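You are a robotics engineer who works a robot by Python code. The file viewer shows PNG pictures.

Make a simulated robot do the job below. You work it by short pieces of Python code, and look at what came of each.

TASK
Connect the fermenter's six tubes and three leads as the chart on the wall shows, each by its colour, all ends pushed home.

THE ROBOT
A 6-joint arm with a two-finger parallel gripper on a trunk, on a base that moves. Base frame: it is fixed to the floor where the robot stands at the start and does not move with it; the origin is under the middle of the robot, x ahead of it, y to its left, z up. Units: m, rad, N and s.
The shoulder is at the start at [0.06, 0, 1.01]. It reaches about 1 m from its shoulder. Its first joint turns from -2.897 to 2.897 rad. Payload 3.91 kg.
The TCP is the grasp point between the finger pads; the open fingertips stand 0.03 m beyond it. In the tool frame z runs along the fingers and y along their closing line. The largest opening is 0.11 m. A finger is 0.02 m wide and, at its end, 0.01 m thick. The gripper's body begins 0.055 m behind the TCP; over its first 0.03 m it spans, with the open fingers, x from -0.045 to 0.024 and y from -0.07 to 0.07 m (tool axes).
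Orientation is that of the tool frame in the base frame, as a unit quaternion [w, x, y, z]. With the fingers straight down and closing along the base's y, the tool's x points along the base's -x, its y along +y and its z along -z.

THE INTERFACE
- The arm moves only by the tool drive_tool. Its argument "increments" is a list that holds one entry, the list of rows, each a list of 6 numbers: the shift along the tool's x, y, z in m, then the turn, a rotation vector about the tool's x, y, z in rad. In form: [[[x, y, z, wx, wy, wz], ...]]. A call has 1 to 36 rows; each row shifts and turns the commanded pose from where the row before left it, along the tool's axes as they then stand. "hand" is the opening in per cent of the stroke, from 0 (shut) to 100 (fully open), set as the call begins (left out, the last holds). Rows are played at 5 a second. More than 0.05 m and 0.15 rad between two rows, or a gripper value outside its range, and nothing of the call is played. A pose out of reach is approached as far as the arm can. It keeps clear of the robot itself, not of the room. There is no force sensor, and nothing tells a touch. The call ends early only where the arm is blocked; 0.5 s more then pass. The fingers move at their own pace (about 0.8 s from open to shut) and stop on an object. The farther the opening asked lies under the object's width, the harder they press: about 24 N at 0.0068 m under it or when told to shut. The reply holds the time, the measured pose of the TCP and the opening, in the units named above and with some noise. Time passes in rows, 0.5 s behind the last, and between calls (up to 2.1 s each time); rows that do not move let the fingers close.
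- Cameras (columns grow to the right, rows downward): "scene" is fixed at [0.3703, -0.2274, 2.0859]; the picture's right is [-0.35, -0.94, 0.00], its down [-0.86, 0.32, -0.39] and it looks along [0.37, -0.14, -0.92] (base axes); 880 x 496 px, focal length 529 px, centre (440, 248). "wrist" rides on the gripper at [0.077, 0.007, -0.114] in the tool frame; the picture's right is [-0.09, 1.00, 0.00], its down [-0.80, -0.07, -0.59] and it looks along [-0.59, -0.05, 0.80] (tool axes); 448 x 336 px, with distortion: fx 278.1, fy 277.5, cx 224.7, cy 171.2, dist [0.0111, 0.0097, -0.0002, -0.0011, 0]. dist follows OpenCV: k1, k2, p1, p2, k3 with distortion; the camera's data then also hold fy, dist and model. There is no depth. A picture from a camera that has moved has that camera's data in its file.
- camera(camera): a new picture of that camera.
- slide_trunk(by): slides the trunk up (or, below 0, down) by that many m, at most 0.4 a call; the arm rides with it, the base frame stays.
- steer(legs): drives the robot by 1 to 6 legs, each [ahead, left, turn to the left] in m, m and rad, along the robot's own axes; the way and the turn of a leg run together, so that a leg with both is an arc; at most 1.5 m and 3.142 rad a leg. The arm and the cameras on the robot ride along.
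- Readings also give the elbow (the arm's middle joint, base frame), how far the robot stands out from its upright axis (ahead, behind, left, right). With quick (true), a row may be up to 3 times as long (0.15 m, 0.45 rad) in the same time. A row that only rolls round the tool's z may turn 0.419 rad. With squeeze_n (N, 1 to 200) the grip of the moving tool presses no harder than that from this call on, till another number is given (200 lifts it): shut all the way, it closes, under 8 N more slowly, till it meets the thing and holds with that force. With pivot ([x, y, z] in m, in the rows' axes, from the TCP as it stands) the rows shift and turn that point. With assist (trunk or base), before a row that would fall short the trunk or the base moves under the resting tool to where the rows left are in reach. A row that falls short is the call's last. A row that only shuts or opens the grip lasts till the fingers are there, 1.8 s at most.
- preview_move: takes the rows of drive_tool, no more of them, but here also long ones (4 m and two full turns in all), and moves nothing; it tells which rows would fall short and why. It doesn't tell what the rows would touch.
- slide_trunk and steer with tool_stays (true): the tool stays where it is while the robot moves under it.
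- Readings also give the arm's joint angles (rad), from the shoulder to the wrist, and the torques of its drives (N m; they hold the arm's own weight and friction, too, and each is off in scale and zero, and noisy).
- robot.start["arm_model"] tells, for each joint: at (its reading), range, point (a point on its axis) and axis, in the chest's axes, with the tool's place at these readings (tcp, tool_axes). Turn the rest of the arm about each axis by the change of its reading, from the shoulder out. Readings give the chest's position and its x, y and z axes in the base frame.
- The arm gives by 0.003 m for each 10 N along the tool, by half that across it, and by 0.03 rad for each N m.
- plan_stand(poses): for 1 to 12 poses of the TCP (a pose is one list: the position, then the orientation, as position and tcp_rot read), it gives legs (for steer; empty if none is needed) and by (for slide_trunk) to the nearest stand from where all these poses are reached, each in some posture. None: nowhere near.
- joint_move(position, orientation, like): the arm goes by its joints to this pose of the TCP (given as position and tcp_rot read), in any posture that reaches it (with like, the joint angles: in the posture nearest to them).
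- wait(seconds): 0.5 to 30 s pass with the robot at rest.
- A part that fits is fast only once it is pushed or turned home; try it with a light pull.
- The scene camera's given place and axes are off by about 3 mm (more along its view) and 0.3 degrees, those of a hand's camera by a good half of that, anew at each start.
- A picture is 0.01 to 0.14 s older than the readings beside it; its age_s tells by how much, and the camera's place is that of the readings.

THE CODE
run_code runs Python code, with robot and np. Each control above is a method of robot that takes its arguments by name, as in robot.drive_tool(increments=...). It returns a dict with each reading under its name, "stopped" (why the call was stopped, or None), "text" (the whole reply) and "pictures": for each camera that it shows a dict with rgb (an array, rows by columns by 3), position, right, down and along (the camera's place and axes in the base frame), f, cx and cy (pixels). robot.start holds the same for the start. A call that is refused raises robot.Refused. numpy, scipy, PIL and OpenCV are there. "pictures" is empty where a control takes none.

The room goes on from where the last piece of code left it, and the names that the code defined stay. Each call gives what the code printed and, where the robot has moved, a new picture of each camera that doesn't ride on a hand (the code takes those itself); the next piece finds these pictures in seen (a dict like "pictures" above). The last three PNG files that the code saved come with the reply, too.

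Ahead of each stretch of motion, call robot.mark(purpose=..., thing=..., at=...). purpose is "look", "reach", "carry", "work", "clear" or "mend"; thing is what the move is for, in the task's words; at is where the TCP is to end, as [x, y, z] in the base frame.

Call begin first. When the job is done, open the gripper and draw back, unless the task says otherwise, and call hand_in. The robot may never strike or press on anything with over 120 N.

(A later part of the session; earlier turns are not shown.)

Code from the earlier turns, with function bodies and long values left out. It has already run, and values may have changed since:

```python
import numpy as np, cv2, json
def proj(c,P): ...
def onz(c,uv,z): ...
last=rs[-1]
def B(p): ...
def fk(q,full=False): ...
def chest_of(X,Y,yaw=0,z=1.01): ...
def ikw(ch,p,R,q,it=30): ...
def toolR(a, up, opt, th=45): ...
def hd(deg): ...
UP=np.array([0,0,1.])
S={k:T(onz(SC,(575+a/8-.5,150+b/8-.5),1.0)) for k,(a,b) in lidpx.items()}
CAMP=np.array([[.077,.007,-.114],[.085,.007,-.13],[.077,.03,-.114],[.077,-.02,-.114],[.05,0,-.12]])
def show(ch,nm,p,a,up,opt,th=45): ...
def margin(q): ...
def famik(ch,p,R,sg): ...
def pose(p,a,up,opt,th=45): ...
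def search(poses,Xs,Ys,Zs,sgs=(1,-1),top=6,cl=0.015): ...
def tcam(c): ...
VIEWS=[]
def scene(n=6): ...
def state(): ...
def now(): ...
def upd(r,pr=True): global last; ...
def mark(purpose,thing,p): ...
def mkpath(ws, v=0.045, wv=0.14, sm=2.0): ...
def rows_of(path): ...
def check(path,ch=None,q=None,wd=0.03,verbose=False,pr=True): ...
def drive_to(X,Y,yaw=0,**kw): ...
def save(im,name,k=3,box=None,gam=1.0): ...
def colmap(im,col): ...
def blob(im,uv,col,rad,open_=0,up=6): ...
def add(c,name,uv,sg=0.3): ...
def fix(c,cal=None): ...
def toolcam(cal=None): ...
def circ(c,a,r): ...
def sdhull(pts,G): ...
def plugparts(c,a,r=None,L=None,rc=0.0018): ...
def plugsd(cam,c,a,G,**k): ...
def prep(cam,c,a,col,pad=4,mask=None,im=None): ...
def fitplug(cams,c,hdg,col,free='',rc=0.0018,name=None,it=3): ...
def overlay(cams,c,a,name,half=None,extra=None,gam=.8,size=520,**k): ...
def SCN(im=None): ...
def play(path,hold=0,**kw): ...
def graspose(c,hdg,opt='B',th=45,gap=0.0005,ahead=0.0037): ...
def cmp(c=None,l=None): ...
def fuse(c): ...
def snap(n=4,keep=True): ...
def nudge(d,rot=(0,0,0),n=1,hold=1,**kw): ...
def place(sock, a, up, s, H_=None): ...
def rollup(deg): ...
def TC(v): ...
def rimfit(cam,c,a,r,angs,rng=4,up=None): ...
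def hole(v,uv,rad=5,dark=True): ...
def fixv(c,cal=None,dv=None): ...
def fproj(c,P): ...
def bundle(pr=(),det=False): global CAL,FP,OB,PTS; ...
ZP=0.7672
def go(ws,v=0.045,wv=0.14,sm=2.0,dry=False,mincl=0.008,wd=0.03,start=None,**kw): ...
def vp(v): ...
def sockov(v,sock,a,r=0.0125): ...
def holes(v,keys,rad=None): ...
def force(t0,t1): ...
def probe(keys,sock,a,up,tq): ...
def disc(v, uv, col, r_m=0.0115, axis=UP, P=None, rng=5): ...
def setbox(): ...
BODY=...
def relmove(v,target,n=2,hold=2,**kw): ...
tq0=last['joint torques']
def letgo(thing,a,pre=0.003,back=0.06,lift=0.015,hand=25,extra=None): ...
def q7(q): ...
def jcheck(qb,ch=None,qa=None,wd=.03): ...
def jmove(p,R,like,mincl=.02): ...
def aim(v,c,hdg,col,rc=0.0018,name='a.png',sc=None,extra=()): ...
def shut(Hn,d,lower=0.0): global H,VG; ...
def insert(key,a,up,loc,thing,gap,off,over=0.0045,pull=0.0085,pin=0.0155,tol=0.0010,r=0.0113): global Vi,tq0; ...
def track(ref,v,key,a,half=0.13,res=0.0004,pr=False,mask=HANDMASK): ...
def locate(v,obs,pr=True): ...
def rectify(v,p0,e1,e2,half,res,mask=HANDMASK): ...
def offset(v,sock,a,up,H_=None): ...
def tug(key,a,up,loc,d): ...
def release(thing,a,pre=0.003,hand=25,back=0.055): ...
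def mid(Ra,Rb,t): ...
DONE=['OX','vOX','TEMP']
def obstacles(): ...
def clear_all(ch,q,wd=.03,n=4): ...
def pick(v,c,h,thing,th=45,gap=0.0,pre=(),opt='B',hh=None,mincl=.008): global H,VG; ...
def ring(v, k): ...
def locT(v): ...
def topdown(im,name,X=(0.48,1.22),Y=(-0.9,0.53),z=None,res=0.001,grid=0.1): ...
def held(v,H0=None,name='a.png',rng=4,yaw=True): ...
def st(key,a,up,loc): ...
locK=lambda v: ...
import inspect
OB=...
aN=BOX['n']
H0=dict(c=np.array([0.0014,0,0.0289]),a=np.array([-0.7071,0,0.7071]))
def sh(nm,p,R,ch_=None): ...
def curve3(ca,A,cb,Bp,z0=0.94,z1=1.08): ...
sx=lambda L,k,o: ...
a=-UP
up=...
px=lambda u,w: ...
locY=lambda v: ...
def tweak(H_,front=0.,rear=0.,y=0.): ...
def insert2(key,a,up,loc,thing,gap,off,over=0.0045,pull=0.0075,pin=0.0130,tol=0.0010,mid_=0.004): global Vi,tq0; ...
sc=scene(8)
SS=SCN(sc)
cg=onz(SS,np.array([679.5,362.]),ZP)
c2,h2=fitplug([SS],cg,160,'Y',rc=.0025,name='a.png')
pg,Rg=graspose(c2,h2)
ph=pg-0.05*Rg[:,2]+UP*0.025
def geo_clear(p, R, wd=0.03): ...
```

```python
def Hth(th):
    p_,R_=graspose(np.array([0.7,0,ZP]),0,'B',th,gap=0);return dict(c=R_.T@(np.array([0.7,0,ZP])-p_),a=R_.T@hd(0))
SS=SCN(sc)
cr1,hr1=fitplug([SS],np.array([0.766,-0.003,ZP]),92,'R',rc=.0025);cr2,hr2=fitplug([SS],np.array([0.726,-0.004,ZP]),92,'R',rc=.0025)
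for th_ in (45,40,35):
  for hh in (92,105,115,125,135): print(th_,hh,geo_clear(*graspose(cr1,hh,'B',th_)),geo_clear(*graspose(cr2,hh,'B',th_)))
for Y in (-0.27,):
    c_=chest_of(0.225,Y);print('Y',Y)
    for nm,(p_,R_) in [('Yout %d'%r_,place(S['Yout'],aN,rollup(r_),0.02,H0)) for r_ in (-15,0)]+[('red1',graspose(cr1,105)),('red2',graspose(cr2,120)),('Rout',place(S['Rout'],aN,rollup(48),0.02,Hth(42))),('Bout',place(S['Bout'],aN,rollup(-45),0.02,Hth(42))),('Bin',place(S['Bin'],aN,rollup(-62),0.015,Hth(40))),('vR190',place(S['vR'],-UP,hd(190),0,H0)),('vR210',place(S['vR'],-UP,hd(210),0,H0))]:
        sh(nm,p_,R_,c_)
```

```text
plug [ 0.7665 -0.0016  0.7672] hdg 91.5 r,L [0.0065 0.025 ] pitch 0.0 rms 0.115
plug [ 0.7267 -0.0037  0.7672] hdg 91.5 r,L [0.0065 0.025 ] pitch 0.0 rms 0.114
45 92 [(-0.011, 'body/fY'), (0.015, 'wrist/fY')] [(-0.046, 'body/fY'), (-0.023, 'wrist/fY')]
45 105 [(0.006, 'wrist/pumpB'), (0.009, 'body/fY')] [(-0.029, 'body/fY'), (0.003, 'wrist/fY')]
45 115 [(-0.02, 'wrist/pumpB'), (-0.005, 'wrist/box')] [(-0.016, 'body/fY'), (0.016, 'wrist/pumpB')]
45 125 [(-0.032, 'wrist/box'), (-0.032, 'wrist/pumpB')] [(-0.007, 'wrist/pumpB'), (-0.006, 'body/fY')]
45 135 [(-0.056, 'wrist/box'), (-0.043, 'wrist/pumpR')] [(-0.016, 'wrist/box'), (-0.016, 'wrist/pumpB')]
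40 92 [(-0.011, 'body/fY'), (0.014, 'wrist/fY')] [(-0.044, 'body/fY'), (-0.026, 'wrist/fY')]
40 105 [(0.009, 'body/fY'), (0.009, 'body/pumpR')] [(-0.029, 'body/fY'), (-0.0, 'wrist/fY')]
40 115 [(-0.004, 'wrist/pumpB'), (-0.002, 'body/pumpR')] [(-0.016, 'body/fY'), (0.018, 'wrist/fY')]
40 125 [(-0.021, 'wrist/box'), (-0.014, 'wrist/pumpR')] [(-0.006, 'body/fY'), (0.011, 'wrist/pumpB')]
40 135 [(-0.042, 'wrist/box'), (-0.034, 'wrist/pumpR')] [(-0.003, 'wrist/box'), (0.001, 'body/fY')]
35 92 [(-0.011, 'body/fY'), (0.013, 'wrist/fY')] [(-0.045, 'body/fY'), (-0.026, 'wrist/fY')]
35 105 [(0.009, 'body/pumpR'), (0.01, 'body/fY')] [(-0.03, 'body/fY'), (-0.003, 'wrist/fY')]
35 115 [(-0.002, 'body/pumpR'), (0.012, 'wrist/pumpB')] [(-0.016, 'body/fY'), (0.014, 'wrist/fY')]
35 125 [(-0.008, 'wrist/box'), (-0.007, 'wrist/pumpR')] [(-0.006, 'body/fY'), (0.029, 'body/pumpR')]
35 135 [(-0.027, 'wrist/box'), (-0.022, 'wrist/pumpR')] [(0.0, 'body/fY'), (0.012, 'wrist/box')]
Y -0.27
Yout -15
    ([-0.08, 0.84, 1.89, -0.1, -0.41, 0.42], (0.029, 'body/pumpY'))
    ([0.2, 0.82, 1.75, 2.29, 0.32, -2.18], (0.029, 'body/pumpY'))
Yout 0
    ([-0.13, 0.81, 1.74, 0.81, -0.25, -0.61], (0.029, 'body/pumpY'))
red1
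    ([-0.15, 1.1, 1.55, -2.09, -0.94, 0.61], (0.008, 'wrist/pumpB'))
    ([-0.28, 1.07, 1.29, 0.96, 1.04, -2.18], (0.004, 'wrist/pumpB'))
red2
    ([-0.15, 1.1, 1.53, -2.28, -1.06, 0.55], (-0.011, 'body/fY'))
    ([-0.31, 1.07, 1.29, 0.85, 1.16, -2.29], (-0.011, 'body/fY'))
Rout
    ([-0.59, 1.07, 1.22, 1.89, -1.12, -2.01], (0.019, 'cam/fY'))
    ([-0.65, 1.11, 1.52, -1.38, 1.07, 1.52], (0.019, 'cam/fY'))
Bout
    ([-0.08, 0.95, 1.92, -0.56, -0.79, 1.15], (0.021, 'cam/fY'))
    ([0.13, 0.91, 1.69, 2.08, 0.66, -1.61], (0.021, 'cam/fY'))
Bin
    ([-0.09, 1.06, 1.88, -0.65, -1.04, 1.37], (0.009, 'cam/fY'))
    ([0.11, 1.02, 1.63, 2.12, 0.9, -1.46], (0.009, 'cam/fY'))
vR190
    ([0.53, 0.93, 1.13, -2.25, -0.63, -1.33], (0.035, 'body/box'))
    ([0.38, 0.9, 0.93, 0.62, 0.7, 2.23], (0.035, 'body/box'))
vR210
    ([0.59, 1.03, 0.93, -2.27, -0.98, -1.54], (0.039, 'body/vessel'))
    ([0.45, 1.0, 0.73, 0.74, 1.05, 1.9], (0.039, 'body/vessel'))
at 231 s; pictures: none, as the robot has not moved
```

```python
DONE.append('vY')
Rvia=toolR(hd(h2),UP,'B',5);pvia=np.array([0.78,-0.59,1.03])
letgo('yellow tube',-UP,pre=0.003,back=0.06,lift=0.03,extra=[(pvia,Rvia,0.045)]);OB=obstacles()
v=snap(4);save(v['rgb'],'c.png',k=2,gam=.8)
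sc=scene(6)
mark('reach','yellow tube',pg);drive_to(0.225,-0.275)
go([(ph+UP*.05+hd(h2)*.01,mid(Rvia,Rg,.7)),(ph,Rg)],hold=1)
v=snap(6);save(v['rgb'],'b.png',k=3,gam=.8)
```

```text
t 232.2 stop None tcp [ 0.9742 -0.6288  0.9906] w 0.0271 q [0.578 1.068 0.618 0.415 0.801 2.519] chest [ 0.2188 -0.1801  1.0102]
rows 12 ok True minJ6 0.80 dq [0.01 0.04 0.03 0.08 0.11 0.05] clear (0.061, 'body/vessel', 0) with fingers (0.008, 'fing/vessel', 0) end [ 0.58  0.9   0.77 -0.04  1.55  2.72]
t 235.4 stop None tcp [ 0.7805 -0.5913  1.0327] w 0.0271 q [ 0.576  0.899  0.761 -0.044  1.559  2.719] chest [ 0.2184 -0.1799  1.0102]
  err mm [ 0.9 -2.2  3.2] mrad [-6.9  1.4  5.9]
t 236.9 stop None tcp [ 0.7857 -0.6909  1.0305] w 0.0271 q [ 0.578  0.902  0.756 -0.04   1.564  2.719] chest [ 0.2245 -0.2777  1.009 ]
rows 7 ok True minJ6 1.56 dq [0.01 0.1  0.09 0.06 0.09 0.01] clear (0.027, 'fore/vessel', 6) with fingers (0.027, 'fore/vessel', 6) end [ 0.57  1.32  0.65 -0.31  1.9   2.74]
t 238.6 stop None tcp [ 0.7154 -0.6992  0.8493] w 0.0271 q [ 0.576  1.318  0.656 -0.309  1.894  2.733] chest [ 0.2251 -0.278   1.009 ]
  err mm [-2.  -1.3 -0.4] mrad [3.5 2.1 1.9]
at 239 s; pictures: scene, c.png, b.png
```

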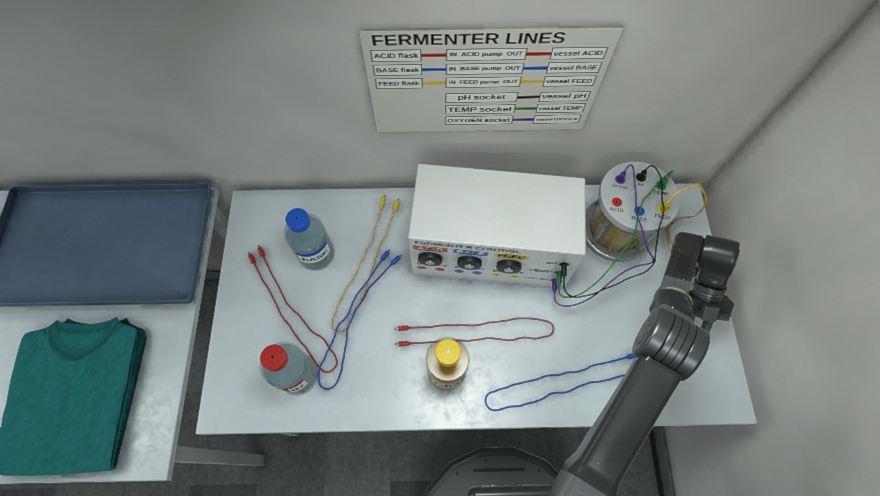

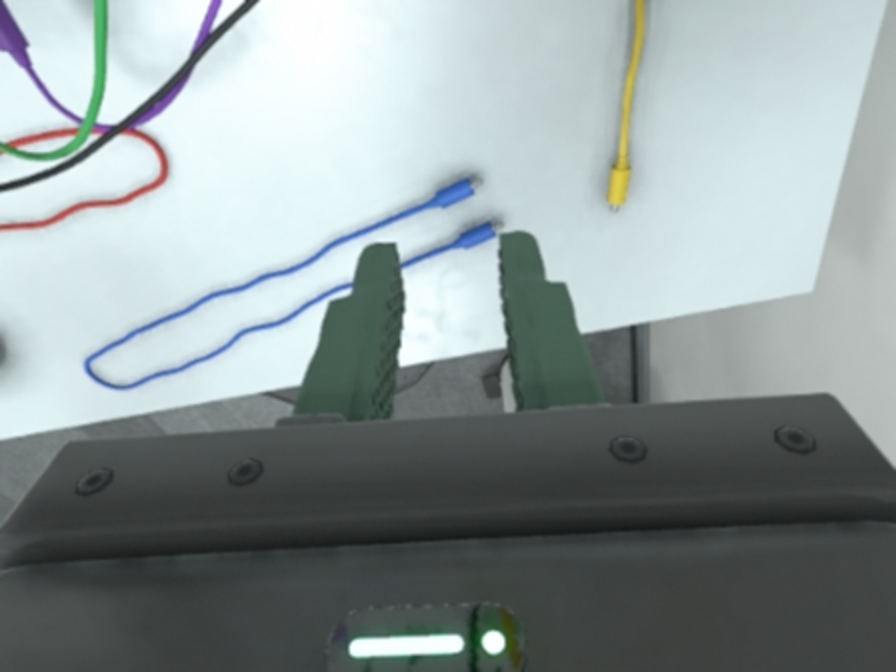

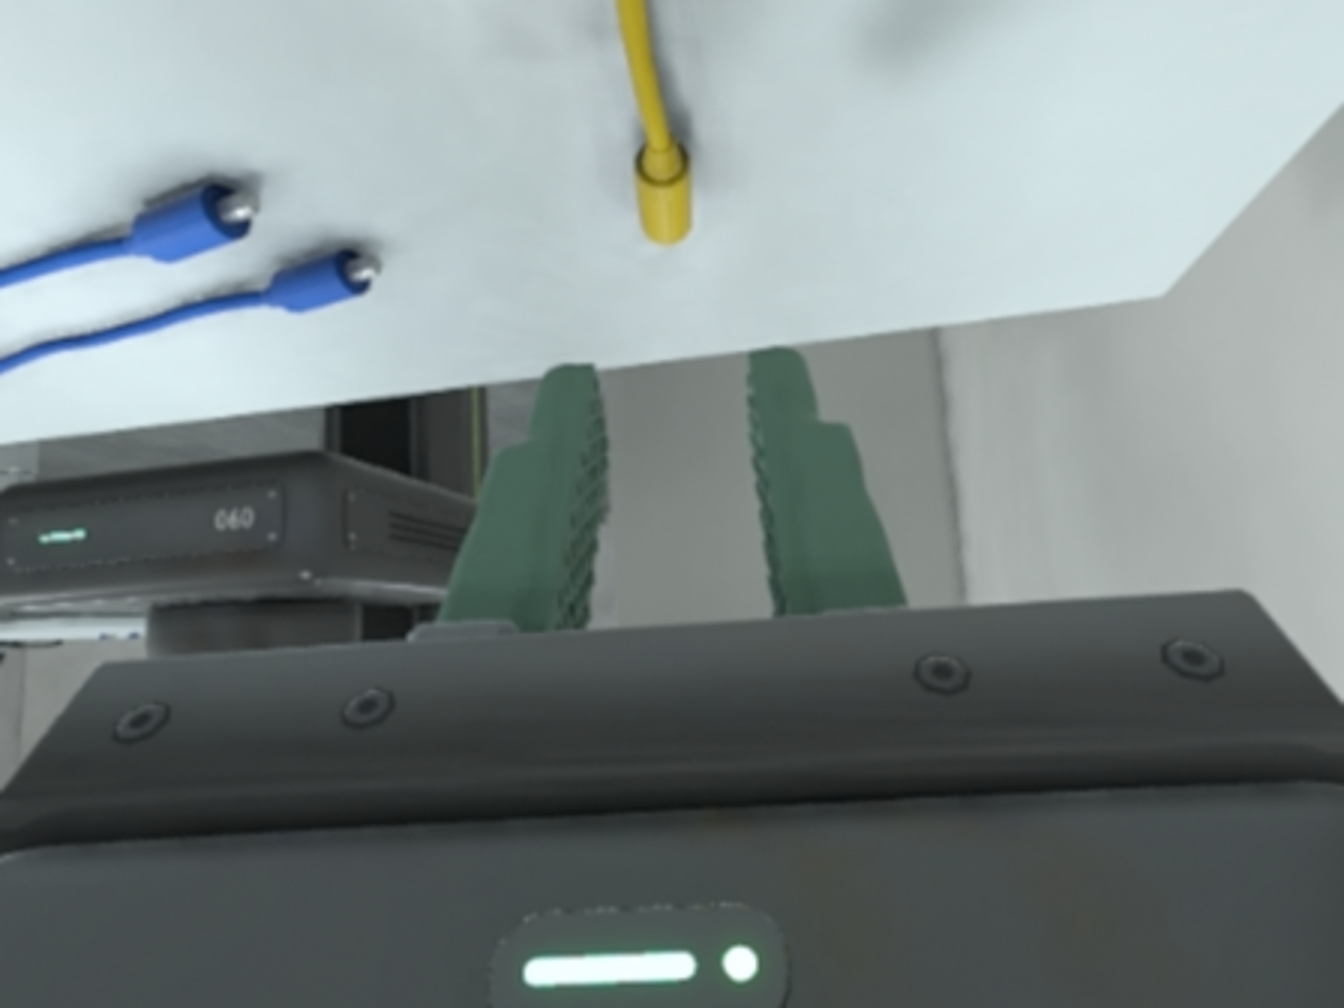

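```python
c,h=aim(v,c2,h2,'Y',rc=.0025,sc=SS['rgb'],name='b.png')
Hn,d=pick(v,c,h,'yellow tube');pg,Rg=graspose(c,h,gap=0);e=(VG['p']-pg)@hd(h);print(d,e)
```

```text
plug [ 0.6636 -0.6903  0.7672] hdg 171.3 r,L [0.0065 0.025 ] pitch 0.0 rms 0.087
plug [ 0.6614 -0.6903  0.7672] hdg 169.9 r,L [0.0065 0.025 ] pitch 0.0 rms 0.093
locate [ 0.3  0.3 -0.5  0.1 -0.3 -0.1] n 1 rms px 0.00
rows 6 ok True minJ6 1.73 dq [0.01 0.01 0.05 0.   0.05 0.02] clear (0.031, 'fore/vessel', 0) with fingers (0.001, 'fing/table', 5) end [ 0.6   1.34  0.8  -0.3   1.73  2.78]
t 240.3 stop None tcp [ 0.6833 -0.6931  0.7889] w 0.0271 q [ 0.593  1.34   0.799 -0.304  1.731  2.786] chest [ 0.2247 -0.2779  1.009 ]
  err mm [2.2 0.4 0.8] mrad [-4.   1.6  1.8]
front, rear off (mm) [[-0.16, -0.94, -0.37], [-0.26, -1.53, -0.97]]
[-0.0002 -0.0012 -0.0007] -0.0021395810291174005
at 240 s; pictures: scene, b.png, a.png
```

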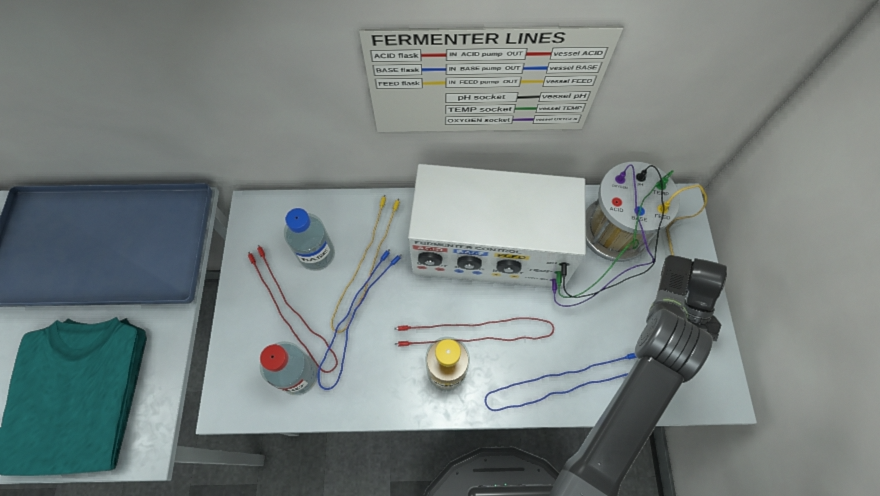

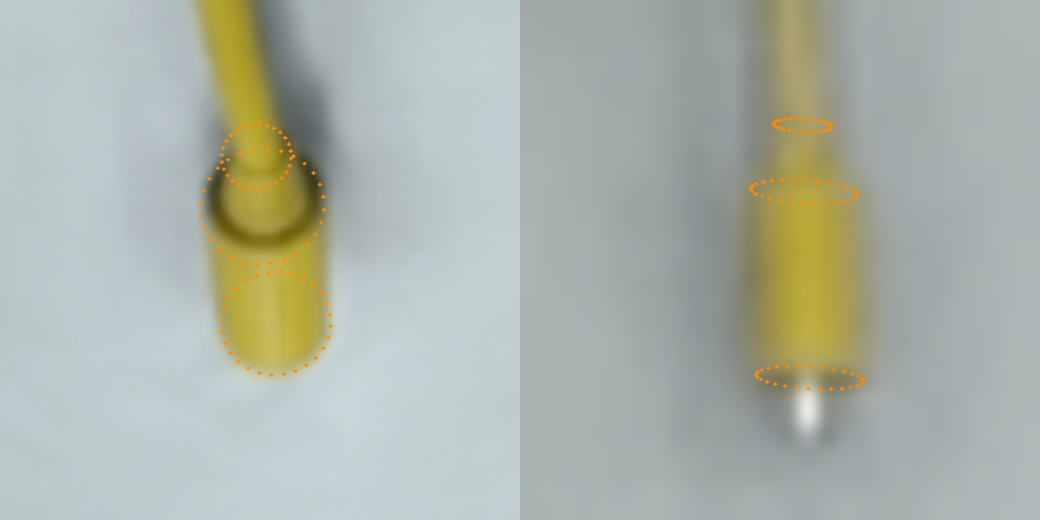

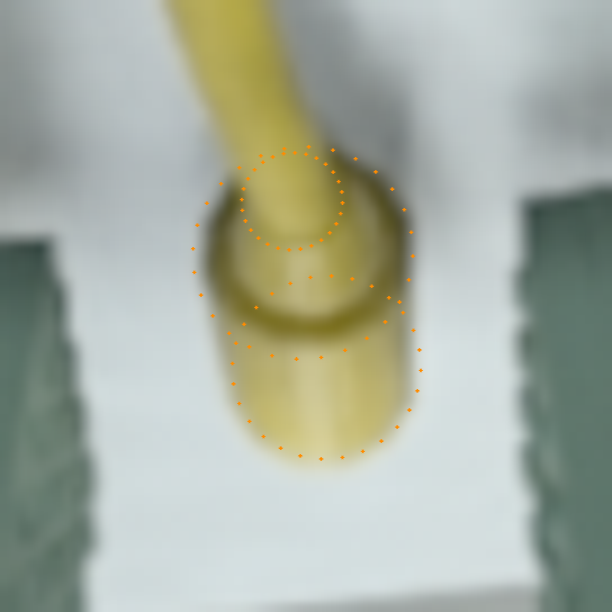

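```python
H=shut(Hn,d+hd(h)*0.0015);e=(VG['p']-pg)@hd(h);print(e,VG['p']-pg)
```

```text
t 240.8 stop None tcp [ 0.6819 -0.6941  0.7886] w 0.0271 q [ 0.597  1.342  0.805 -0.305  1.724  2.786] chest [ 0.2246 -0.2779  1.009 ]
t 242.2 stop None tcp [ 0.6818 -0.694   0.7886] w 0.0123 q [ 0.599  1.344  0.801 -0.3    1.73   2.789] chest [ 0.2247 -0.2779  1.009 ]
front shift up 1.07 y -0.19 | rear up 0.28 y 0.04 mm
held {'c': array([ 0.0011, -0.0001,  0.0287]), 'a': array([-0.7292, -0.0055,  0.6843])} angle to z -46.8
3.9937322811800844e-05 [-0.0002 -0.0011  0.    ]
at 242 s; pictures: scene, b.png
```

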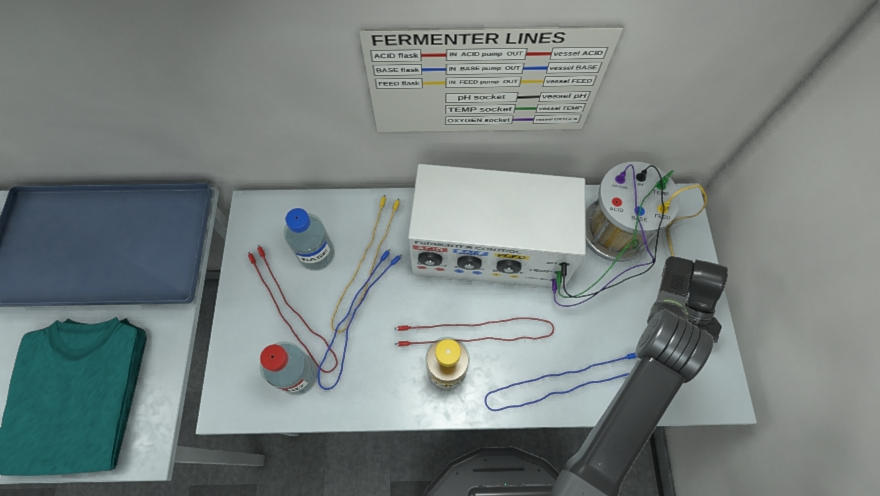

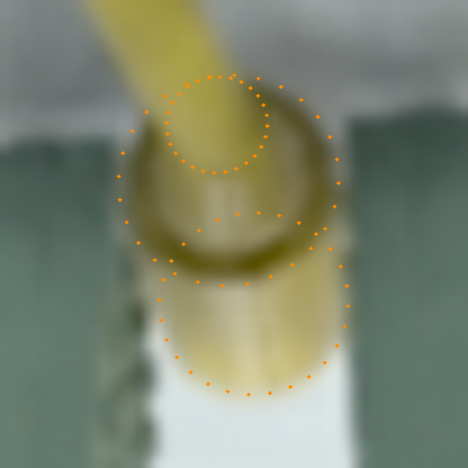

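```python
a=aN;up=rollup(-15);pa,Ra=now();ch,q=state()
pl_=pa+UP*.11+np.array([-0.02,0.01,0]);Rl_=toolR(hd(185),UP,'B',30)
path=go([(pa+UP*.03,Ra),(pl_,Rl_)],dry=True);ql=check(path,pr=False)[1][-1]
pv,Rv_=place(S['Yout']+up*.035,a,up,0.06);qv,ok=ikw(ch,pv,Rv_,[-0.08,0.84,1.89,-0.1,-0.41,0.42]);print(qv,ok)
def jshow(qa,qb,n=9,ch_=None):
    c_=ch_ or state()[0]
    for t in np.linspace(0,1,n):
        qq=qa+(qb-qa)*t;p_,R_=fk(qq)[:2];P_=c_[0]+c_[1]@p_;R_=c_[1]@R_;a_=R_@H['a']
        print(round(t,2),'plug',(P_+R_@H['c']).round(3),'hdg %.0f pitch %.0f'%(np.degrees(np.arctan2(a_[1],a_[0])),np.degrees(np.arcsin(a_[2]))),'cam',(P_+R_@CAMP[0]).round(2),clear_all(c_,qq,n=2))
jshow(ql,qv)
```

```text
rows 6 ok True minJ6 1.45 dq [0.   0.1  0.1  0.01 0.1  0.06] clear (0.044, 'cam/table', 0) with fingers (0.01, 'fing/table', 0) end [ 0.6   0.98  1.15 -0.32  1.45  2.57]
[-0.0856  0.7056  1.9995 -0.116  -0.3551  0.4317] True
0.0 plug [ 0.648 -0.686  0.874] hdg -175 pitch -13 cam [ 0.79 -0.68  0.96] [(0.103, 'body/wall'), (0.108, 'fing/table')]
0.12 plug [ 0.691 -0.648  0.848] hdg -155 pitch -22 cam [ 0.81 -0.6   0.95] [(0.083, 'fing/table'), (0.106, 'cam/vessel')]
0.25 plug [ 0.73  -0.603  0.829] hdg -133 pitch -29 cam [ 0.81 -0.53  0.95] [(0.065, 'fing/table'), (0.065, 'fore/box')]
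0.38 plug [ 0.763 -0.553  0.817] hdg -109 pitch -34 cam [ 0.8  -0.46  0.94] [(0.041, 'cam/box'), (0.045, 'fore/box')]
0.5 plug [ 0.789 -0.5    0.811] hdg -84 pitch -34 cam [ 0.78 -0.4   0.94] [(0.012, 'cam/plug_pH'), (0.036, 'body/box')]
0.62 plug [ 0.807 -0.444  0.813] hdg -60 pitch -29 cam [ 0.74 -0.35  0.93] [(-0.002, 'body/plug_pH'), (0.012, 'body/box')]
0.75 plug [ 0.816 -0.389  0.822] hdg -40 pitch -21 cam [ 0.71 -0.32  0.92] [(0.002, 'fing/plug_OX'), (0.005, 'body/plug_pH')]
0.88 plug [ 0.815 -0.336  0.837] hdg -22 pitch -11 cam [ 0.68 -0.29  0.92] [(0.021, 'fing/plug_OX'), (0.034, 'body/plug_pH')]
1.0 plug [ 0.807 -0.287  0.859] hdg -7 pitch 0 cam [ 0.65 -0.28  0.91] [(0.034, 'fing/pumpY'), (0.064, 'fing/box')]
at 242 s; pictures: none, as the robot has not moved
```

```python
pl_=np.array([0.62,-0.63,0.94]);Rl_=toolR(hd(200),UP,'B',30)
ws1=[(pa+UP*.035,Ra),(pl_,Rl_)]
path=go(ws1,dry=True);ql=check(path,pr=False)[1][-1]
pv2,Rv2=place(S['Yout']+up*.06,a,up,0.135);qv,ok=ikw(ch,pv2,Rv2,[-0.08,0.84,1.89,-0.1,-0.41,0.42]);print(qv,ok)
jshow(ql,qv);check(mkpath([(pv2,Rv2),(pv,Rv_),place(S['Yout'],a,up,0.03),place(S['Yout'],a,up,0.0)]),ch,qv);
```

```text
rows 7 ok True minJ6 1.30 dq [0.02 0.12 0.16 0.03 0.12 0.08] clear (0.045, 'cam/table', 0) with fingers (0.012, 'fing/table', 0) end [ 0.52  0.76  1.46 -0.41  1.3   2.46]
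[-0.1207  0.5597  2.1954 -0.0391 -0.4039  0.3835] True
0.0 plug [ 0.607 -0.635  0.915] hdg -160 pitch -13 cam [ 0.74 -0.59  1.  ] [(0.144, 'fore/box'), (0.146, 'wrist/box')]
0.12 plug [ 0.644 -0.595  0.886] hdg -141 pitch -22 cam [ 0.75 -0.53  0.99] [(0.12, 'cam/box'), (0.12, 'fore/box')]
0.25 plug [ 0.676 -0.55   0.865] hdg -121 pitch -29 cam [ 0.74 -0.46  0.98] [(0.094, 'cam/box'), (0.097, 'cam/plug_pH')]
0.38 plug [ 0.703 -0.502  0.851] hdg -98 pitch -33 cam [ 0.72 -0.4   0.98] [(0.076, 'cam/plug_pH'), (0.087, 'fing/table')]
0.5 plug [ 0.723 -0.453  0.844] hdg -75 pitch -33 cam [ 0.69 -0.36  0.97] [(0.054, 'body/plug_pH'), (0.073, 'body/plug_TEMP')]
0.62 plug [ 0.735 -0.405  0.844] hdg -54 pitch -29 cam [ 0.66 -0.32  0.96] [(0.048, 'body/plug_pH'), (0.071, 'fing/plug_OX')]
0.75 plug [ 0.741 -0.36   0.851] hdg -35 pitch -21 cam [ 0.63 -0.3   0.95] [(0.071, 'fing/plug_TEMP'), (0.077, 'fing/plug_OX')]
0.88 plug [ 0.739 -0.319  0.864] hdg -20 pitch -11 cam [ 0.6  -0.28  0.94] [(0.09, 'cam/fY'), (0.09, 'fing/table')]
1.0 plug [ 0.731 -0.284  0.883] hdg -7 pitch 0 cam [ 0.58 -0.27  0.93] [(0.058, 'body/fY'), (0.091, 'cam/fY')]
rows 6 ok True minJ6 0.33 dq [0.01 0.08 0.09 0.03 0.02 0.02] clear (0.006, 'body/pumpY', 5) with fingers (0.004, 'fing/box', 5) end [-0.08  0.85  1.83 -0.15 -0.33  0.46]
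at 242 s; pictures: none, as the robot has not moved
```

```python
up=rollup(-18);mark('carry','yellow tube',place(S['Yout'],a,up,0.02)[0])
pv2,Rv2=place(S['Yout']+up*.06,a,up,0.135);pv,Rv_=place(S['Yout']+up*.004,a,up,0.04)
go(ws1);jmove(pv2,Rv2,qv);go([(pv,Rv_,0.035)],hold=2)
v=snap(6);save(v['rgb'],'b.png',k=3,gam=.8)
Hc=held(v,H,name='a.png',rng=3)
```

```text
rows 7 ok True minJ6 1.30 dq [0.02 0.12 0.16 0.03 0.12 0.08] clear (0.045, 'cam/table', 0) with fingers (0.012, 'fing/table', 0) end [ 0.52  0.76  1.46 -0.41  1.3   2.46]
t 244.1 stop None tcp [ 0.6188 -0.6302  0.9394] w 0.0123 q [ 0.527  0.757  1.464 -0.41   1.293  2.457] chest [ 0.2242 -0.2774  1.009 ]
  err mm [-0.4 -0.9 -0. ] mrad [-2.4 -4.3  2. ]
joint path clear (0.052, 'body/plug_pH', np.float64(0.62))
Traceback (most recent call last):
  File "code136", line 3, in <module>
    go(ws1);jmove(pv2,Rv2,qv);go([(pv,Rv_,0.035)],hold=2)
            ~~~~~^^^^^^^^^^^^
  File "code44", line 9, in jmove
    return upd(robot.joint_move(position=B(p).tolist(),orientation=[float(x) for x in R2q(RT@R)],like=q7(qb)))
               ~~~~~~~~~~~~~~~~^^^^^^^^^^^^^^^^^^^^^^^^^^^^^^^^^^^^^^^^^^^^^^^^^^^^^^^^^^^^^^^^^^^^^^^^^^^^^^
Refused: it found no way there; nothing moved
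at 244 s; pictures: scene
```

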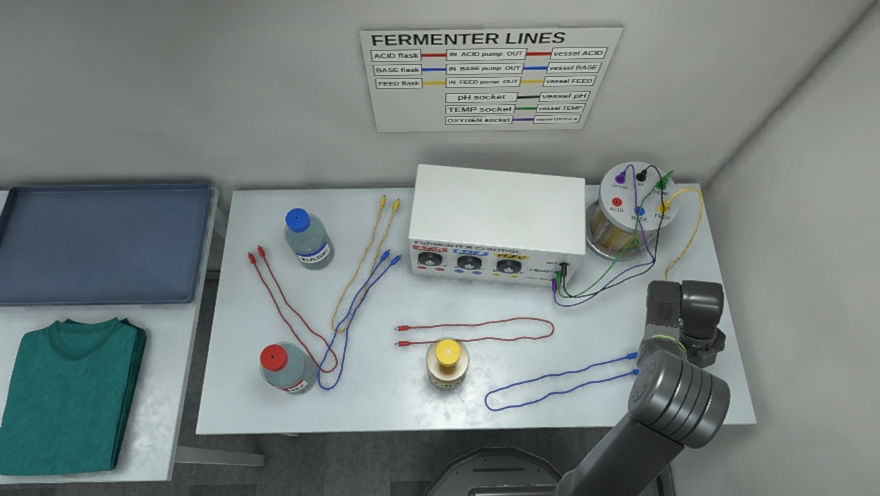

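```python
ch,q=state();done=False
for du,s_ in ((0.035,0.135),(0.09,0.14),(0.02,0.15)):
    pv2,Rv2=place(S['Yout']+up*du,a,up,s_);qv,ok=ikw(ch,pv2,Rv2,qv)
    zs=[(ch[0]+ch[1]@fk(q+(qv-q)*t)[0])[2] for t in np.linspace(0,1,21)];print(du,s_,qv.round(2),'sink',round(min(zs[0],zs[-1])-min(zs),3))
    try: jmove(pv2,Rv2,qv);done=True;break
    except robot.Refused as e: print(e)
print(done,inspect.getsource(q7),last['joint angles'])
```

```text
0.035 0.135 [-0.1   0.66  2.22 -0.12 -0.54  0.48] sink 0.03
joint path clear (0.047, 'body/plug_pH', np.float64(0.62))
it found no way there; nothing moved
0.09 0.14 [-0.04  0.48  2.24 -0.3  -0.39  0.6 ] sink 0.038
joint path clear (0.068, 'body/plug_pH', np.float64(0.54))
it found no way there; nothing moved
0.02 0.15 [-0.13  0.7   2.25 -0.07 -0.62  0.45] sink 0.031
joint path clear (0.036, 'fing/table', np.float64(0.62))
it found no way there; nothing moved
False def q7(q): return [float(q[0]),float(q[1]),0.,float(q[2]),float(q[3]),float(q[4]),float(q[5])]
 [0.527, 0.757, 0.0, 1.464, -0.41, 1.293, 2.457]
at 244 s; pictures: scene
```

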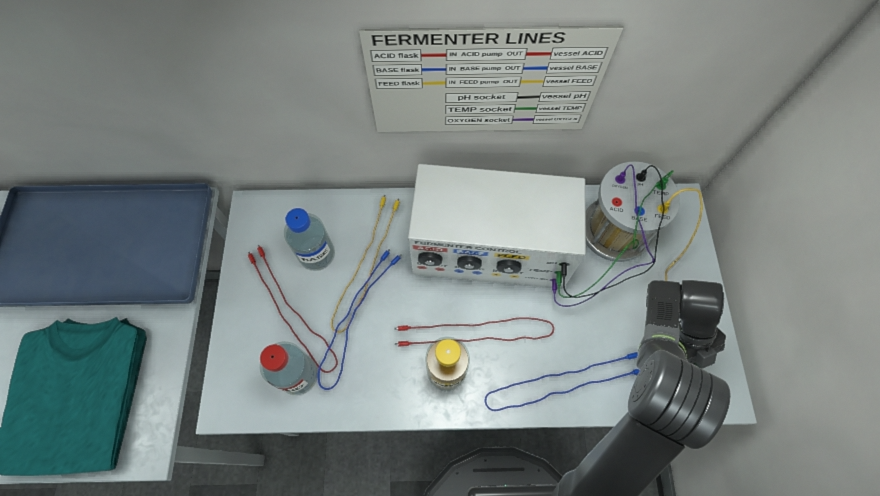

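```python
for X,Y in ((0.225,-0.17),(0.225,-0.10),(0.15,-0.15)):
    c_=chest_of(X,Y);print('stand',X,Y)
    for nm,(p_,R_) in [('Yout %d'%r_,place(S['Yout'],aN,rollup(r_),0.0)) for r_ in (-18,)]+[('Yvia',place(S['Yout']+up*.05,aN,up,0.12)),('red1',graspose(cr1,103,'B',40)),('Rout',place(S['Rout'],aN,rollup(48),0.0,Hth(40))),('vR190',place(S['vR'],-UP,hd(190),0,H0))]:
        q_=famik(c_,p_,R_,1);print('  ',nm,None if q_ is None else (q_.round(2),clear_all(c_,q_,n=2)))
```

```text
stand 0.225 -0.17
   Yout -18 (array([ 0.34,  0.85,  1.56,  1.57,  0.38, -1.52]), [(0.004, 'fing/box'), (0.007, 'fing/pumpY')])
   Yvia (array([ 0.48,  0.61,  1.88,  1.63,  0.47, -1.71]), [(0.063, 'body/fY'), (0.088, 'cam/fY')])
   red1 (array([-0.13,  1.02,  1.37,  0.84,  1.03, -2.22]), [(0.001, 'fing/table'), (0.006, 'body/fY')])
   Rout (array([-0.44,  1.07,  1.62, -1.56,  0.97,  1.56]), [(0.002, 'body/pumpR'), (0.004, 'fing/box')])
   vR190 (array([0.52, 1.02, 0.7 , 0.63, 0.87, 2.17]), [(0.004, 'fing/vessel'), (0.035, 'body/box')])
stand 0.225 -0.1
   Yout -18 (array([ 0.45,  0.88,  1.48,  1.39,  0.46, -1.42]), [(0.004, 'fing/box'), (0.007, 'fing/pumpY')])
   Yvia (array([ 0.61,  0.65,  1.78,  1.43,  0.55, -1.59]), [(0.063, 'body/fY'), (0.088, 'cam/fY')])
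   red1 (array([ 0.  ,  1.02,  1.37,  0.78,  1.09, -2.3 ]), [(0.001, 'fing/table'), (0.006, 'body/fY')])
   Rout (array([-0.29,  1.04,  1.71, -1.74,  0.91,  1.63]), [(0.002, 'body/pumpR'), (0.004, 'fing/box')])
   vR190 (array([0.6 , 1.13, 0.48, 0.62, 1.01, 2.17]), [(0.004, 'fing/vessel'), (0.035, 'body/box')])
stand 0.15 -0.15
   Yout -18 (array([ 0.29,  0.94,  1.33,  1.23,  0.36, -1.12]), [(0.004, 'fing/box'), (0.007, 'fing/pumpY')])
   Yvia (array([ 0.4 ,  0.7 ,  1.67,  1.42,  0.42, -1.41]), [(0.063, 'body/fY'), (0.088, 'cam/fY')])
   red1 (array([-0.08,  1.11,  1.12,  0.77,  1.16, -2.13]), [(0.001, 'fing/table'), (0.006, 'body/fY')])
   Rout (array([-0.36,  1.14,  1.4 , -1.52,  0.93,  1.38]), [(0.002, 'body/pumpR'), (0.004, 'fing/box')])
   vR190 (array([0.49, 1.25, 0.26, 0.53, 1.04, 2.35]), [(0.004, 'fing/vessel'), (0.035, 'body/box')])
at 244 s; pictures: none, as the robot has not moved
```

```python
pa,Ra=now();c_=chest_of(0.225,-0.12);ps=pa+np.array([0,0.157,0])
pv2,Rv2=place(S['Yout']+up*.05,a,up,0.11)
Rm=toolR(hd(275),UP,'B',25)
ws=[(np.array([0.68,-0.41,0.93]),Rm),(pv2,Rv2),(pv,Rv_,0.035)]
ok,qs,cl=check(mkpath([(ps,Ra)]+ws),c_,q);print(qs[::2].round(2))
if ok and cl>0.02:
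    drive_to(0.225,-0.12);go(ws,hold=2)
    v=snap(6);save(v['rgb'],'b.png',k=3,gam=.8)
    Hc=held(v,H,name='a.png',rng=3)
```

```text
rows 24 ok False minJ6 0.05 dq [0.42 0.08 0.07 1.88 0.32 1.62] clear (0.047, 'body/pumpY', 23) with fingers (0.028, 'fing/pumpY', 23) end [ 0.38  0.86  1.91 -0.89 -0.53  0.83]
[[ 0.53  0.76  1.46 -0.41  1.29  2.46]
 [ 0.5   0.74  1.5  -0.45  1.23  2.38]
 [ 0.45  0.71  1.59 -0.52  1.1   2.23]
 [ 0.41  0.67  1.67 -0.59  0.96  2.07]
 [ 0.38  0.64  1.74 -0.65  0.82  1.91]
 [ 0.37  0.61  1.8  -0.69  0.67  1.72]
 [ 0.37  0.58  1.91 -0.81  0.45  1.65]
 [ 0.44  0.57  2.03 -1.28  0.16  1.87]
 [ 0.71  0.57  2.04 -2.69 -0.05  2.85]
 [ 0.85  0.57  2.16 -2.69 -0.08  2.51]
 [ 0.46  0.68  2.1  -0.92 -0.5   0.86]
 [ 0.41  0.8   1.99 -0.92 -0.54  0.83]
 [ 0.38  0.86  1.91 -0.89 -0.53  0.83]]
at 244 s; pictures: none, as the robot has not moved
```

```python
def jws(qa,qb,n=6,ch_=None,bump=0.,dx=0.):
    c_=ch_ or state()[0];out=[]
    for t in np.linspace(0,1,n+1)[1:]:
        p_,R_=fk(qa+(qb-qa)*t)[:2];out.append((c_[0]+c_[1]@p_+np.array([dx,0,bump])*np.sin(np.pi*t),c_[1]@R_))
    return out
qv=famik(c_,pv2,Rv2,1);print(qv);jshow(q,qv,ch_=c_)
ws=jws(q,qv,6,c_,bump=0.02,dx=-0.01)[:-1]+[(pv2,Rv2),(pv,Rv_,0.035)]
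ok,qs,cl=check(mkpath([(ps,Ra)]+ws),c_,q);print(qs[::3].round(2))
```

```text
[ 0.5581  0.6471  1.7867  1.4657  0.5186 -1.5915]
0.0 plug [ 0.606 -0.479  0.917] hdg -160 pitch -13 cam [ 0.74 -0.44  1.  ] [(0.093, 'cam/box'), (0.095, 'cam/plug_pH')]
0.12 plug [ 0.616 -0.432  0.884] hdg -146 pitch -28 cam [ 0.72 -0.39  1.  ] [(0.087, 'cam/plug_pH'), (0.109, 'cam/box')]
0.25 plug [ 0.633 -0.387  0.863] hdg -129 pitch -46 cam [ 0.7  -0.34  1.01] [(0.096, 'fing/table'), (0.104, 'body/plug_pH')]
0.38 plug [ 0.655 -0.347  0.852] hdg -97 pitch -59 cam [ 0.67 -0.31  1.01] [(0.088, 'fing/table'), (0.1, 'body/plug_pH')]
0.5 plug [ 0.68  -0.315  0.849] hdg -53 pitch -57 cam [ 0.64 -0.29  1.  ] [(0.078, 'fing/table'), (0.09, 'body/plug_pH')]
0.62 plug [ 0.705 -0.294  0.852] hdg -29 pitch -43 cam [ 0.62 -0.28  0.99] [(0.078, 'fing/table'), (0.105, 'body/plug_pH')]
0.75 plug [ 0.728 -0.283  0.859] hdg -19 pitch -25 cam [ 0.61 -0.27  0.96] [(0.082, 'fing/table'), (0.094, 'cam/fY')]
0.88 plug [ 0.746 -0.281  0.866] hdg -13 pitch -10 cam [ 0.6  -0.27  0.94] [(0.079, 'body/fY'), (0.084, 'cam/fY')]
1.0 plug [ 0.756 -0.287  0.872] hdg -7 pitch -0 cam [ 0.6  -0.28  0.92] [(0.067, 'body/fY'), (0.084, 'fing/pumpY')]
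rows 28 ok True minJ6 0.46 dq [0.03 0.07 0.06 0.12 0.05 0.22] clear (0.047, 'body/pumpY', 27) with fingers (0.028, 'fing/pumpY', 27) end [ 0.47  0.82  1.62  1.53  0.46 -1.59]
[[ 0.53  0.76  1.46 -0.41  1.29  2.46]
 [ 0.53  0.73  1.5  -0.29  1.22  2.18]
 [ 0.54  0.71  1.53 -0.09  1.16  1.75]
 [ 0.54  0.68  1.58  0.12  1.08  1.3 ]
 [ 0.54  0.66  1.62  0.33  0.99  0.83]
 [ 0.55  0.64  1.66  0.56  0.9   0.32]
 [ 0.55  0.63  1.7   0.81  0.79 -0.22]
 [ 0.55  0.63  1.74  1.08  0.66 -0.8 ]
 [ 0.55  0.65  1.78  1.38  0.53 -1.44]
 [ 0.48  0.8   1.64  1.53  0.47 -1.6 ]]
at 244 s; pictures: none, as the robot has not moved
```

```python
drive_to(0.225,-0.12);ch,q=state();qv=famik(ch,pv2,Rv2,1)
ws=jws(q,qv,6,ch,bump=0.035,dx=-0.005)[:-1]+[(pv2,Rv2),(pv,Rv_,0.035)]
go(ws,hold=2)
v=snap(6);save(v['rgb'],'b.png',k=3,gam=.8)
Hc=held(v,H,name='a.png',rng=3)
```

```text
t 245.6 stop None tcp [ 0.6189 -0.4774  0.9395] w 0.0123 q [ 0.527  0.757  1.464 -0.41   1.293  2.459] chest [ 0.2266 -0.1259  1.0101]
rows 28 ok True minJ6 0.45 dq [0.03 0.07 0.06 0.13 0.05 0.24] clear (0.047, 'body/pumpY', 27) with fingers (0.028, 'fing/pumpY', 27) end [ 0.46  0.81  1.63  1.55  0.45 -1.61]
t 252.2 stop None tcp [ 0.808  -0.286   0.8511] w 0.0123 q [ 0.463  0.81   1.625  1.532  0.454 -1.576] chest [ 0.2255 -0.1242  1.0099]
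  err mm [-0.2  0.1  1.7] mrad [ 3.8  2.8 -4.8]
front shift up -2.01 y -1.08 | rear up 0.40 y 0.07 mm
held {'c': array([ 0.0017, -0.0005,  0.0293]), 'a': array([-0.6599, -0.0276,  0.7509])} angle to z -41.3
at 252 s; pictures: scene, b.png, a.png
```

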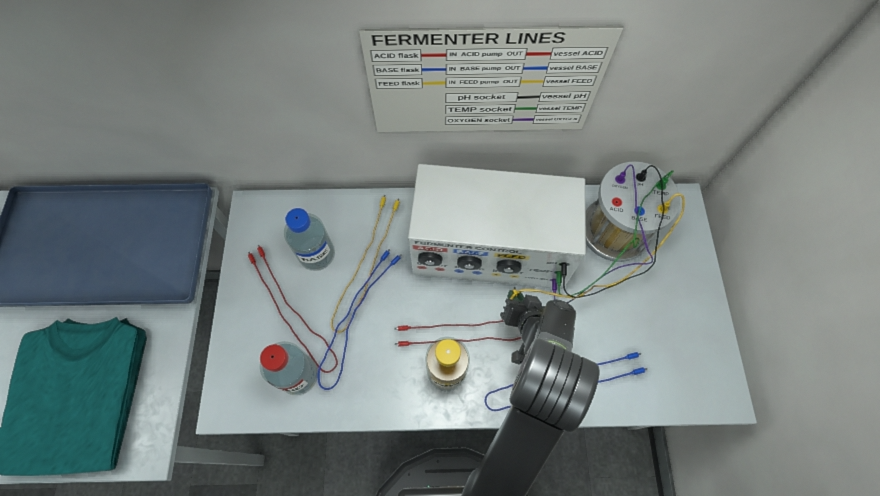

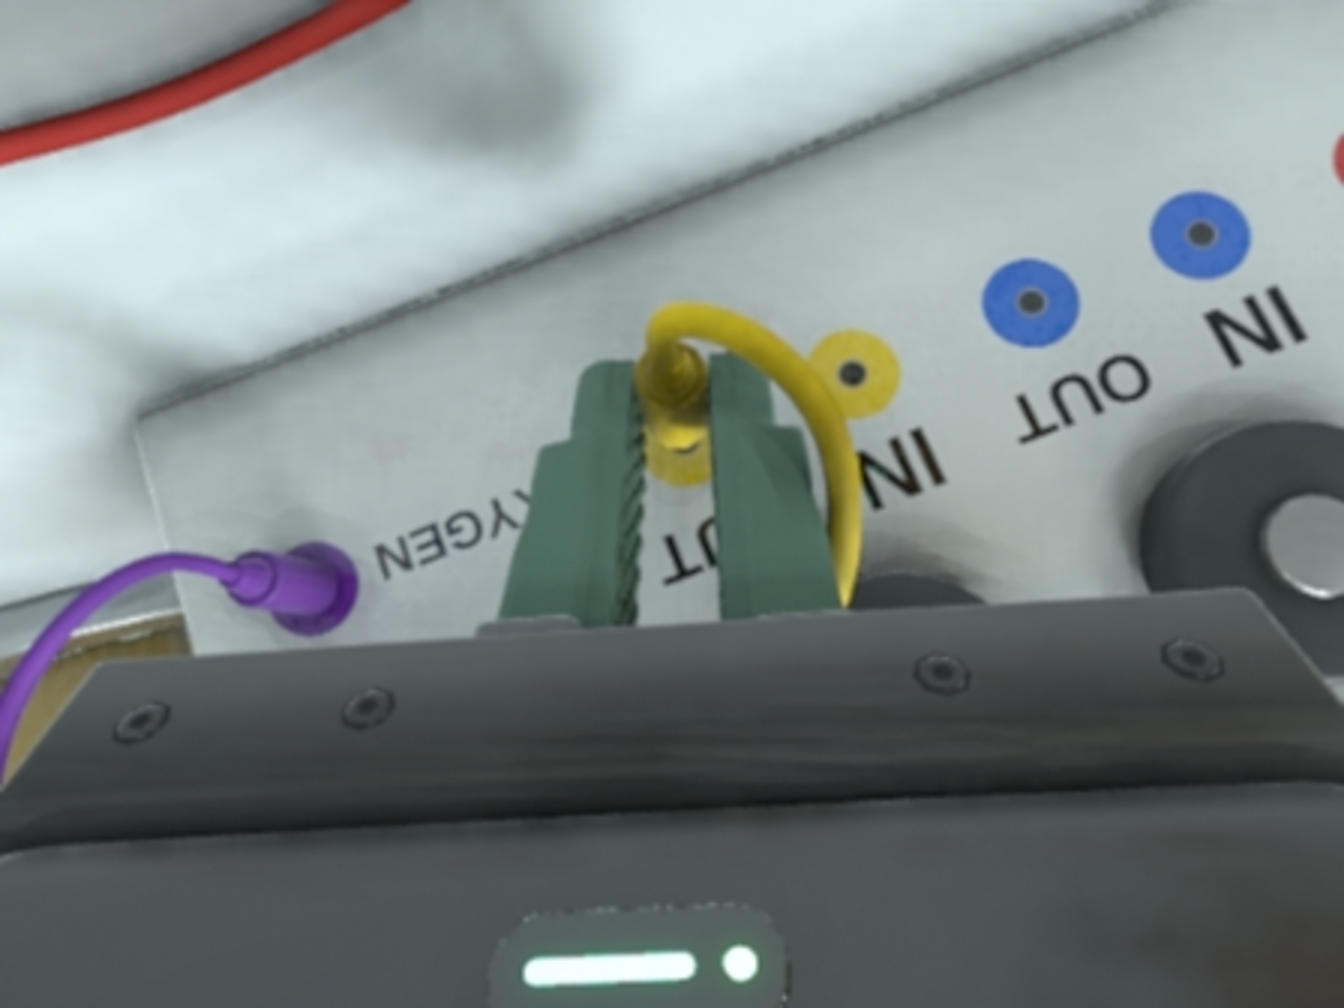

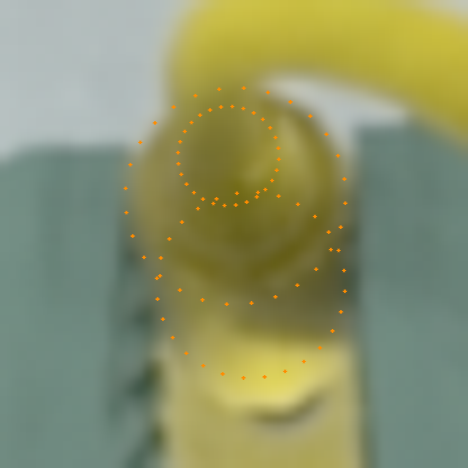

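```python
sc=scene(10);save(sc,'a.png',k=9,box=(480,240,620,340),gam=.7)
```

```text
at 252 s; pictures: a.png
```

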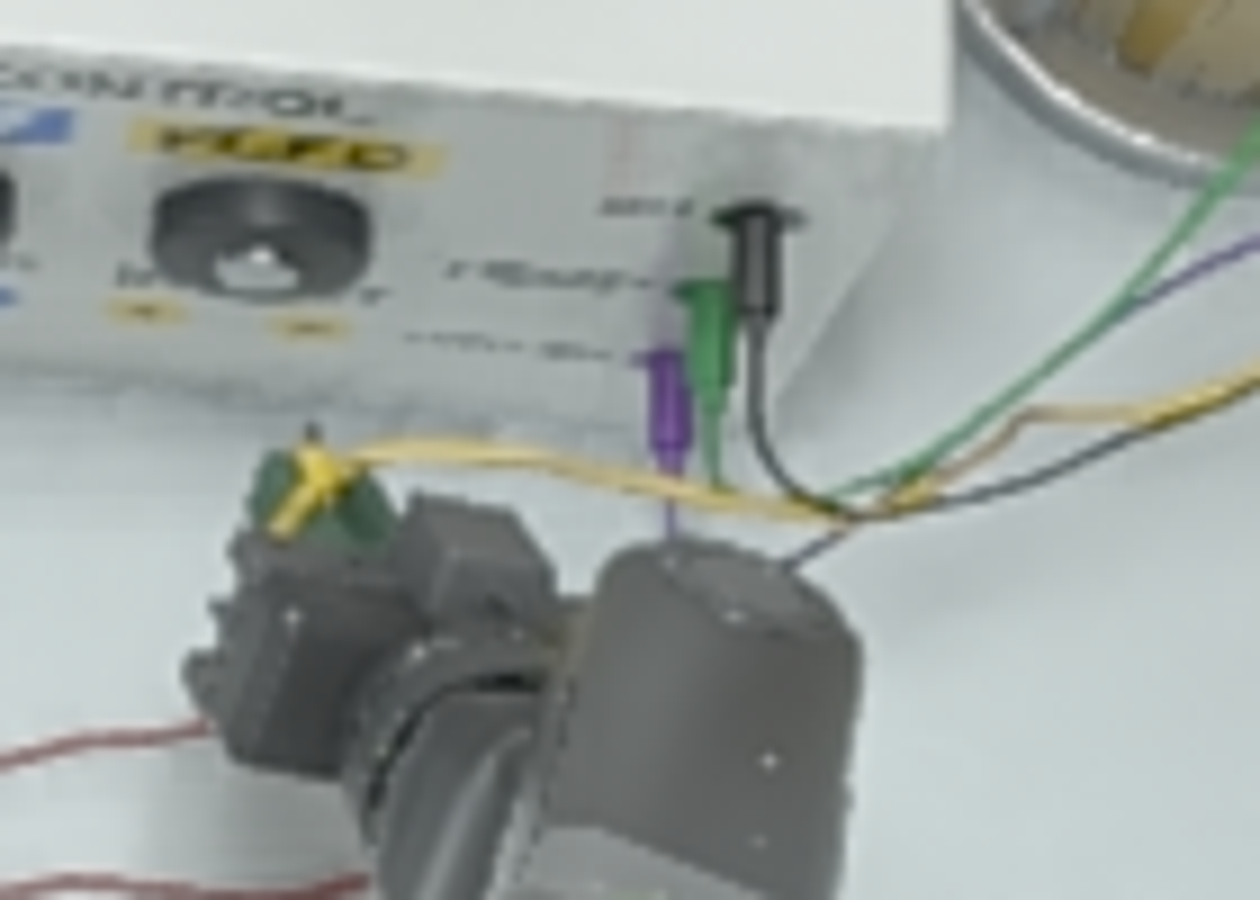

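```python
H=tweak(H,-0.0003,0.0002);VR=v
def hole_ok(v,k,rad=6):
    uv=proj(fixv(v),S[k]);return k,hole(v,uv,rad)
ob=[hole_ok(v,k) for k in ('Yin','Bout','Bin')]+[('OX',disc(v,proj(fixv(v),S['OX']),'P',P=S['OX'],axis=a,r_m=.0122,rng=4))]
locate(v,ob);print([(k,(proj(fixv(v),S[k])-u).round(2)) for k,u in ob]);gap,off=offset(v,S['Yout'],a,up)
overlay([TC(v)],H['c'],H['a'],'a.png',half=30,size=540,gam=.6,extra=sockov(v,S['Yout'],a,.0122))
```

```text
locate [ 0.  -0.   0.3  0.2 -0.1 -0.8] n 4 rms px 0.07
[('Yin', array([ 0.01, -0.13])), ('Bout', array([ 0.04, -0.04])), ('Bin', array([-0.03,  0.13])), ('OX', array([-0.01,  0.05]))]
gap 40.2 mm | pin tip off: up 5.87 left 0.54 mm | tilt up -1.2 left -0.4 deg
at 252 s; pictures: a.png
```

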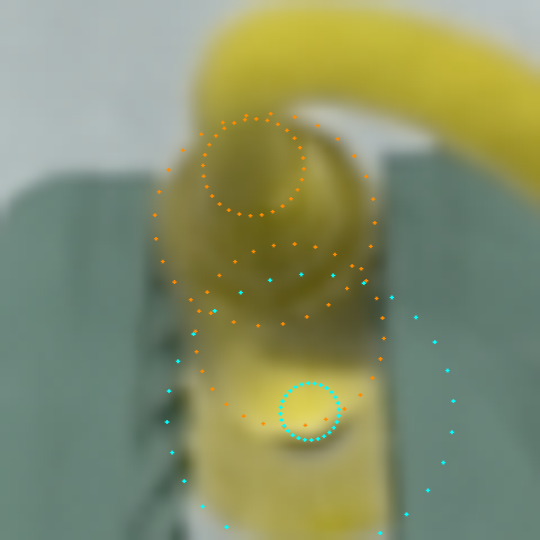

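```python
H=tweak(H,0.0005);gap,off=offset(v,S['Yout'],a,up)
def locbox(keys,key):
    def f(v):
        cam=fixv(v);ob=[]
        for k in keys:
            uv=proj(cam,S[k])
            if 10<uv[0]<438 and 10<uv[1]<190: ob.append((k,hole(v,uv,7)))
        return ob+track(VR,v,key,a)
    return f
loc=locbox(['Bout','Bin'],'Yout')
def insert3(key,a,up,loc,thing,gap,off,over=0.006,pin=0.0130,tol=0.0010,mid_=0.002,go_on=0.0068):
    global Vi,tq0
    sock=S[key];mark('work',thing,place(sock,a,up,0)[0])
    def look(tq=None):
        v=snap(6);locate(v,loc(v),False);g,o=offset(v,sock,a,up)
        if tq is not None: F=force(tq,last['joint torques']);print('   force',F.round(1),'along %.1f'%(F@a))
        return v,g,o
    if gap>pin+0.003: nudge(a*(gap-pin-0.0005)-off,n=3,hold=2);v0,gap,off=look()
    else: v0=VIEWS[-1]
    for i in range(2):
        if np.linalg.norm(off)>tol: nudge(a*min(0.0005,max(gap-pin,0))-off*0.7,n=1,hold=2);v0,gap,off=look()
    Vi=[v0];tq0=last['joint torques'];cmd=gap
    if np.linalg.norm(off)<tol*1.3:
        nudge(a*(gap-mid_)-off*.5,n=3,hold=1);v1,gap,off=look(tq0);Vi.append(v1);cmd=mid_
        if gap<go_on:
            nudge(a*(mid_+over),n=2,hold=2);v2,gap,off=look(tq0);Vi.append(v2);cmd=-over
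    print('commanded gap %.1f'%(cmd*1000))
    overlay([TC(v) for v in Vi],H['c'],H['a'],'b.png',half=30,size=480,gam=.6,extra=sockov(Vi[-1],sock,a,.0122));return gap,off
gap,off=insert3('Yout',a,up,loc,'yellow tube',gap,off)
```

```text
gap 40.1 mm | pin tip off: up 6.61 left 0.53 mm | tilt up -0.1 left -0.4 deg
t 253.3 stop None tcp [ 0.8357 -0.2869  0.8439] w 0.0123 q [ 0.435  0.852  1.553  1.492  0.436 -1.506] chest [ 0.2256 -0.1241  1.0099]
gap 14.1 mm | pin tip off: up -0.85 left -0.47 mm | tilt up -0.1 left -0.4 deg
t 254.3 stop None tcp [ 0.8428 -0.2892  0.8443] w 0.0122 q [ 0.421  0.859  1.522  1.428  0.431 -1.435] chest [ 0.2244 -0.1234  1.0095]
gap 5.7 mm | pin tip off: up -0.05 left -0.05 mm | tilt up -0.6 left -0.1 deg
   force [10.1 -3.  -2.2] along 10.4
t 255.3 stop None tcp [ 0.8472 -0.2901  0.8449] w 0.0122 q [ 0.412  0.866  1.504  1.395  0.429 -1.395] chest [ 0.2243 -0.1231  1.0105]
gap 0.6 mm | pin tip off: up -0.02 left -0.12 mm | tilt up -0.8 left -0.0 deg
   force [17.  -4.3 -3.7] along 17.4
commanded gap -6.0
at 255 s; pictures: scene, b.png
```

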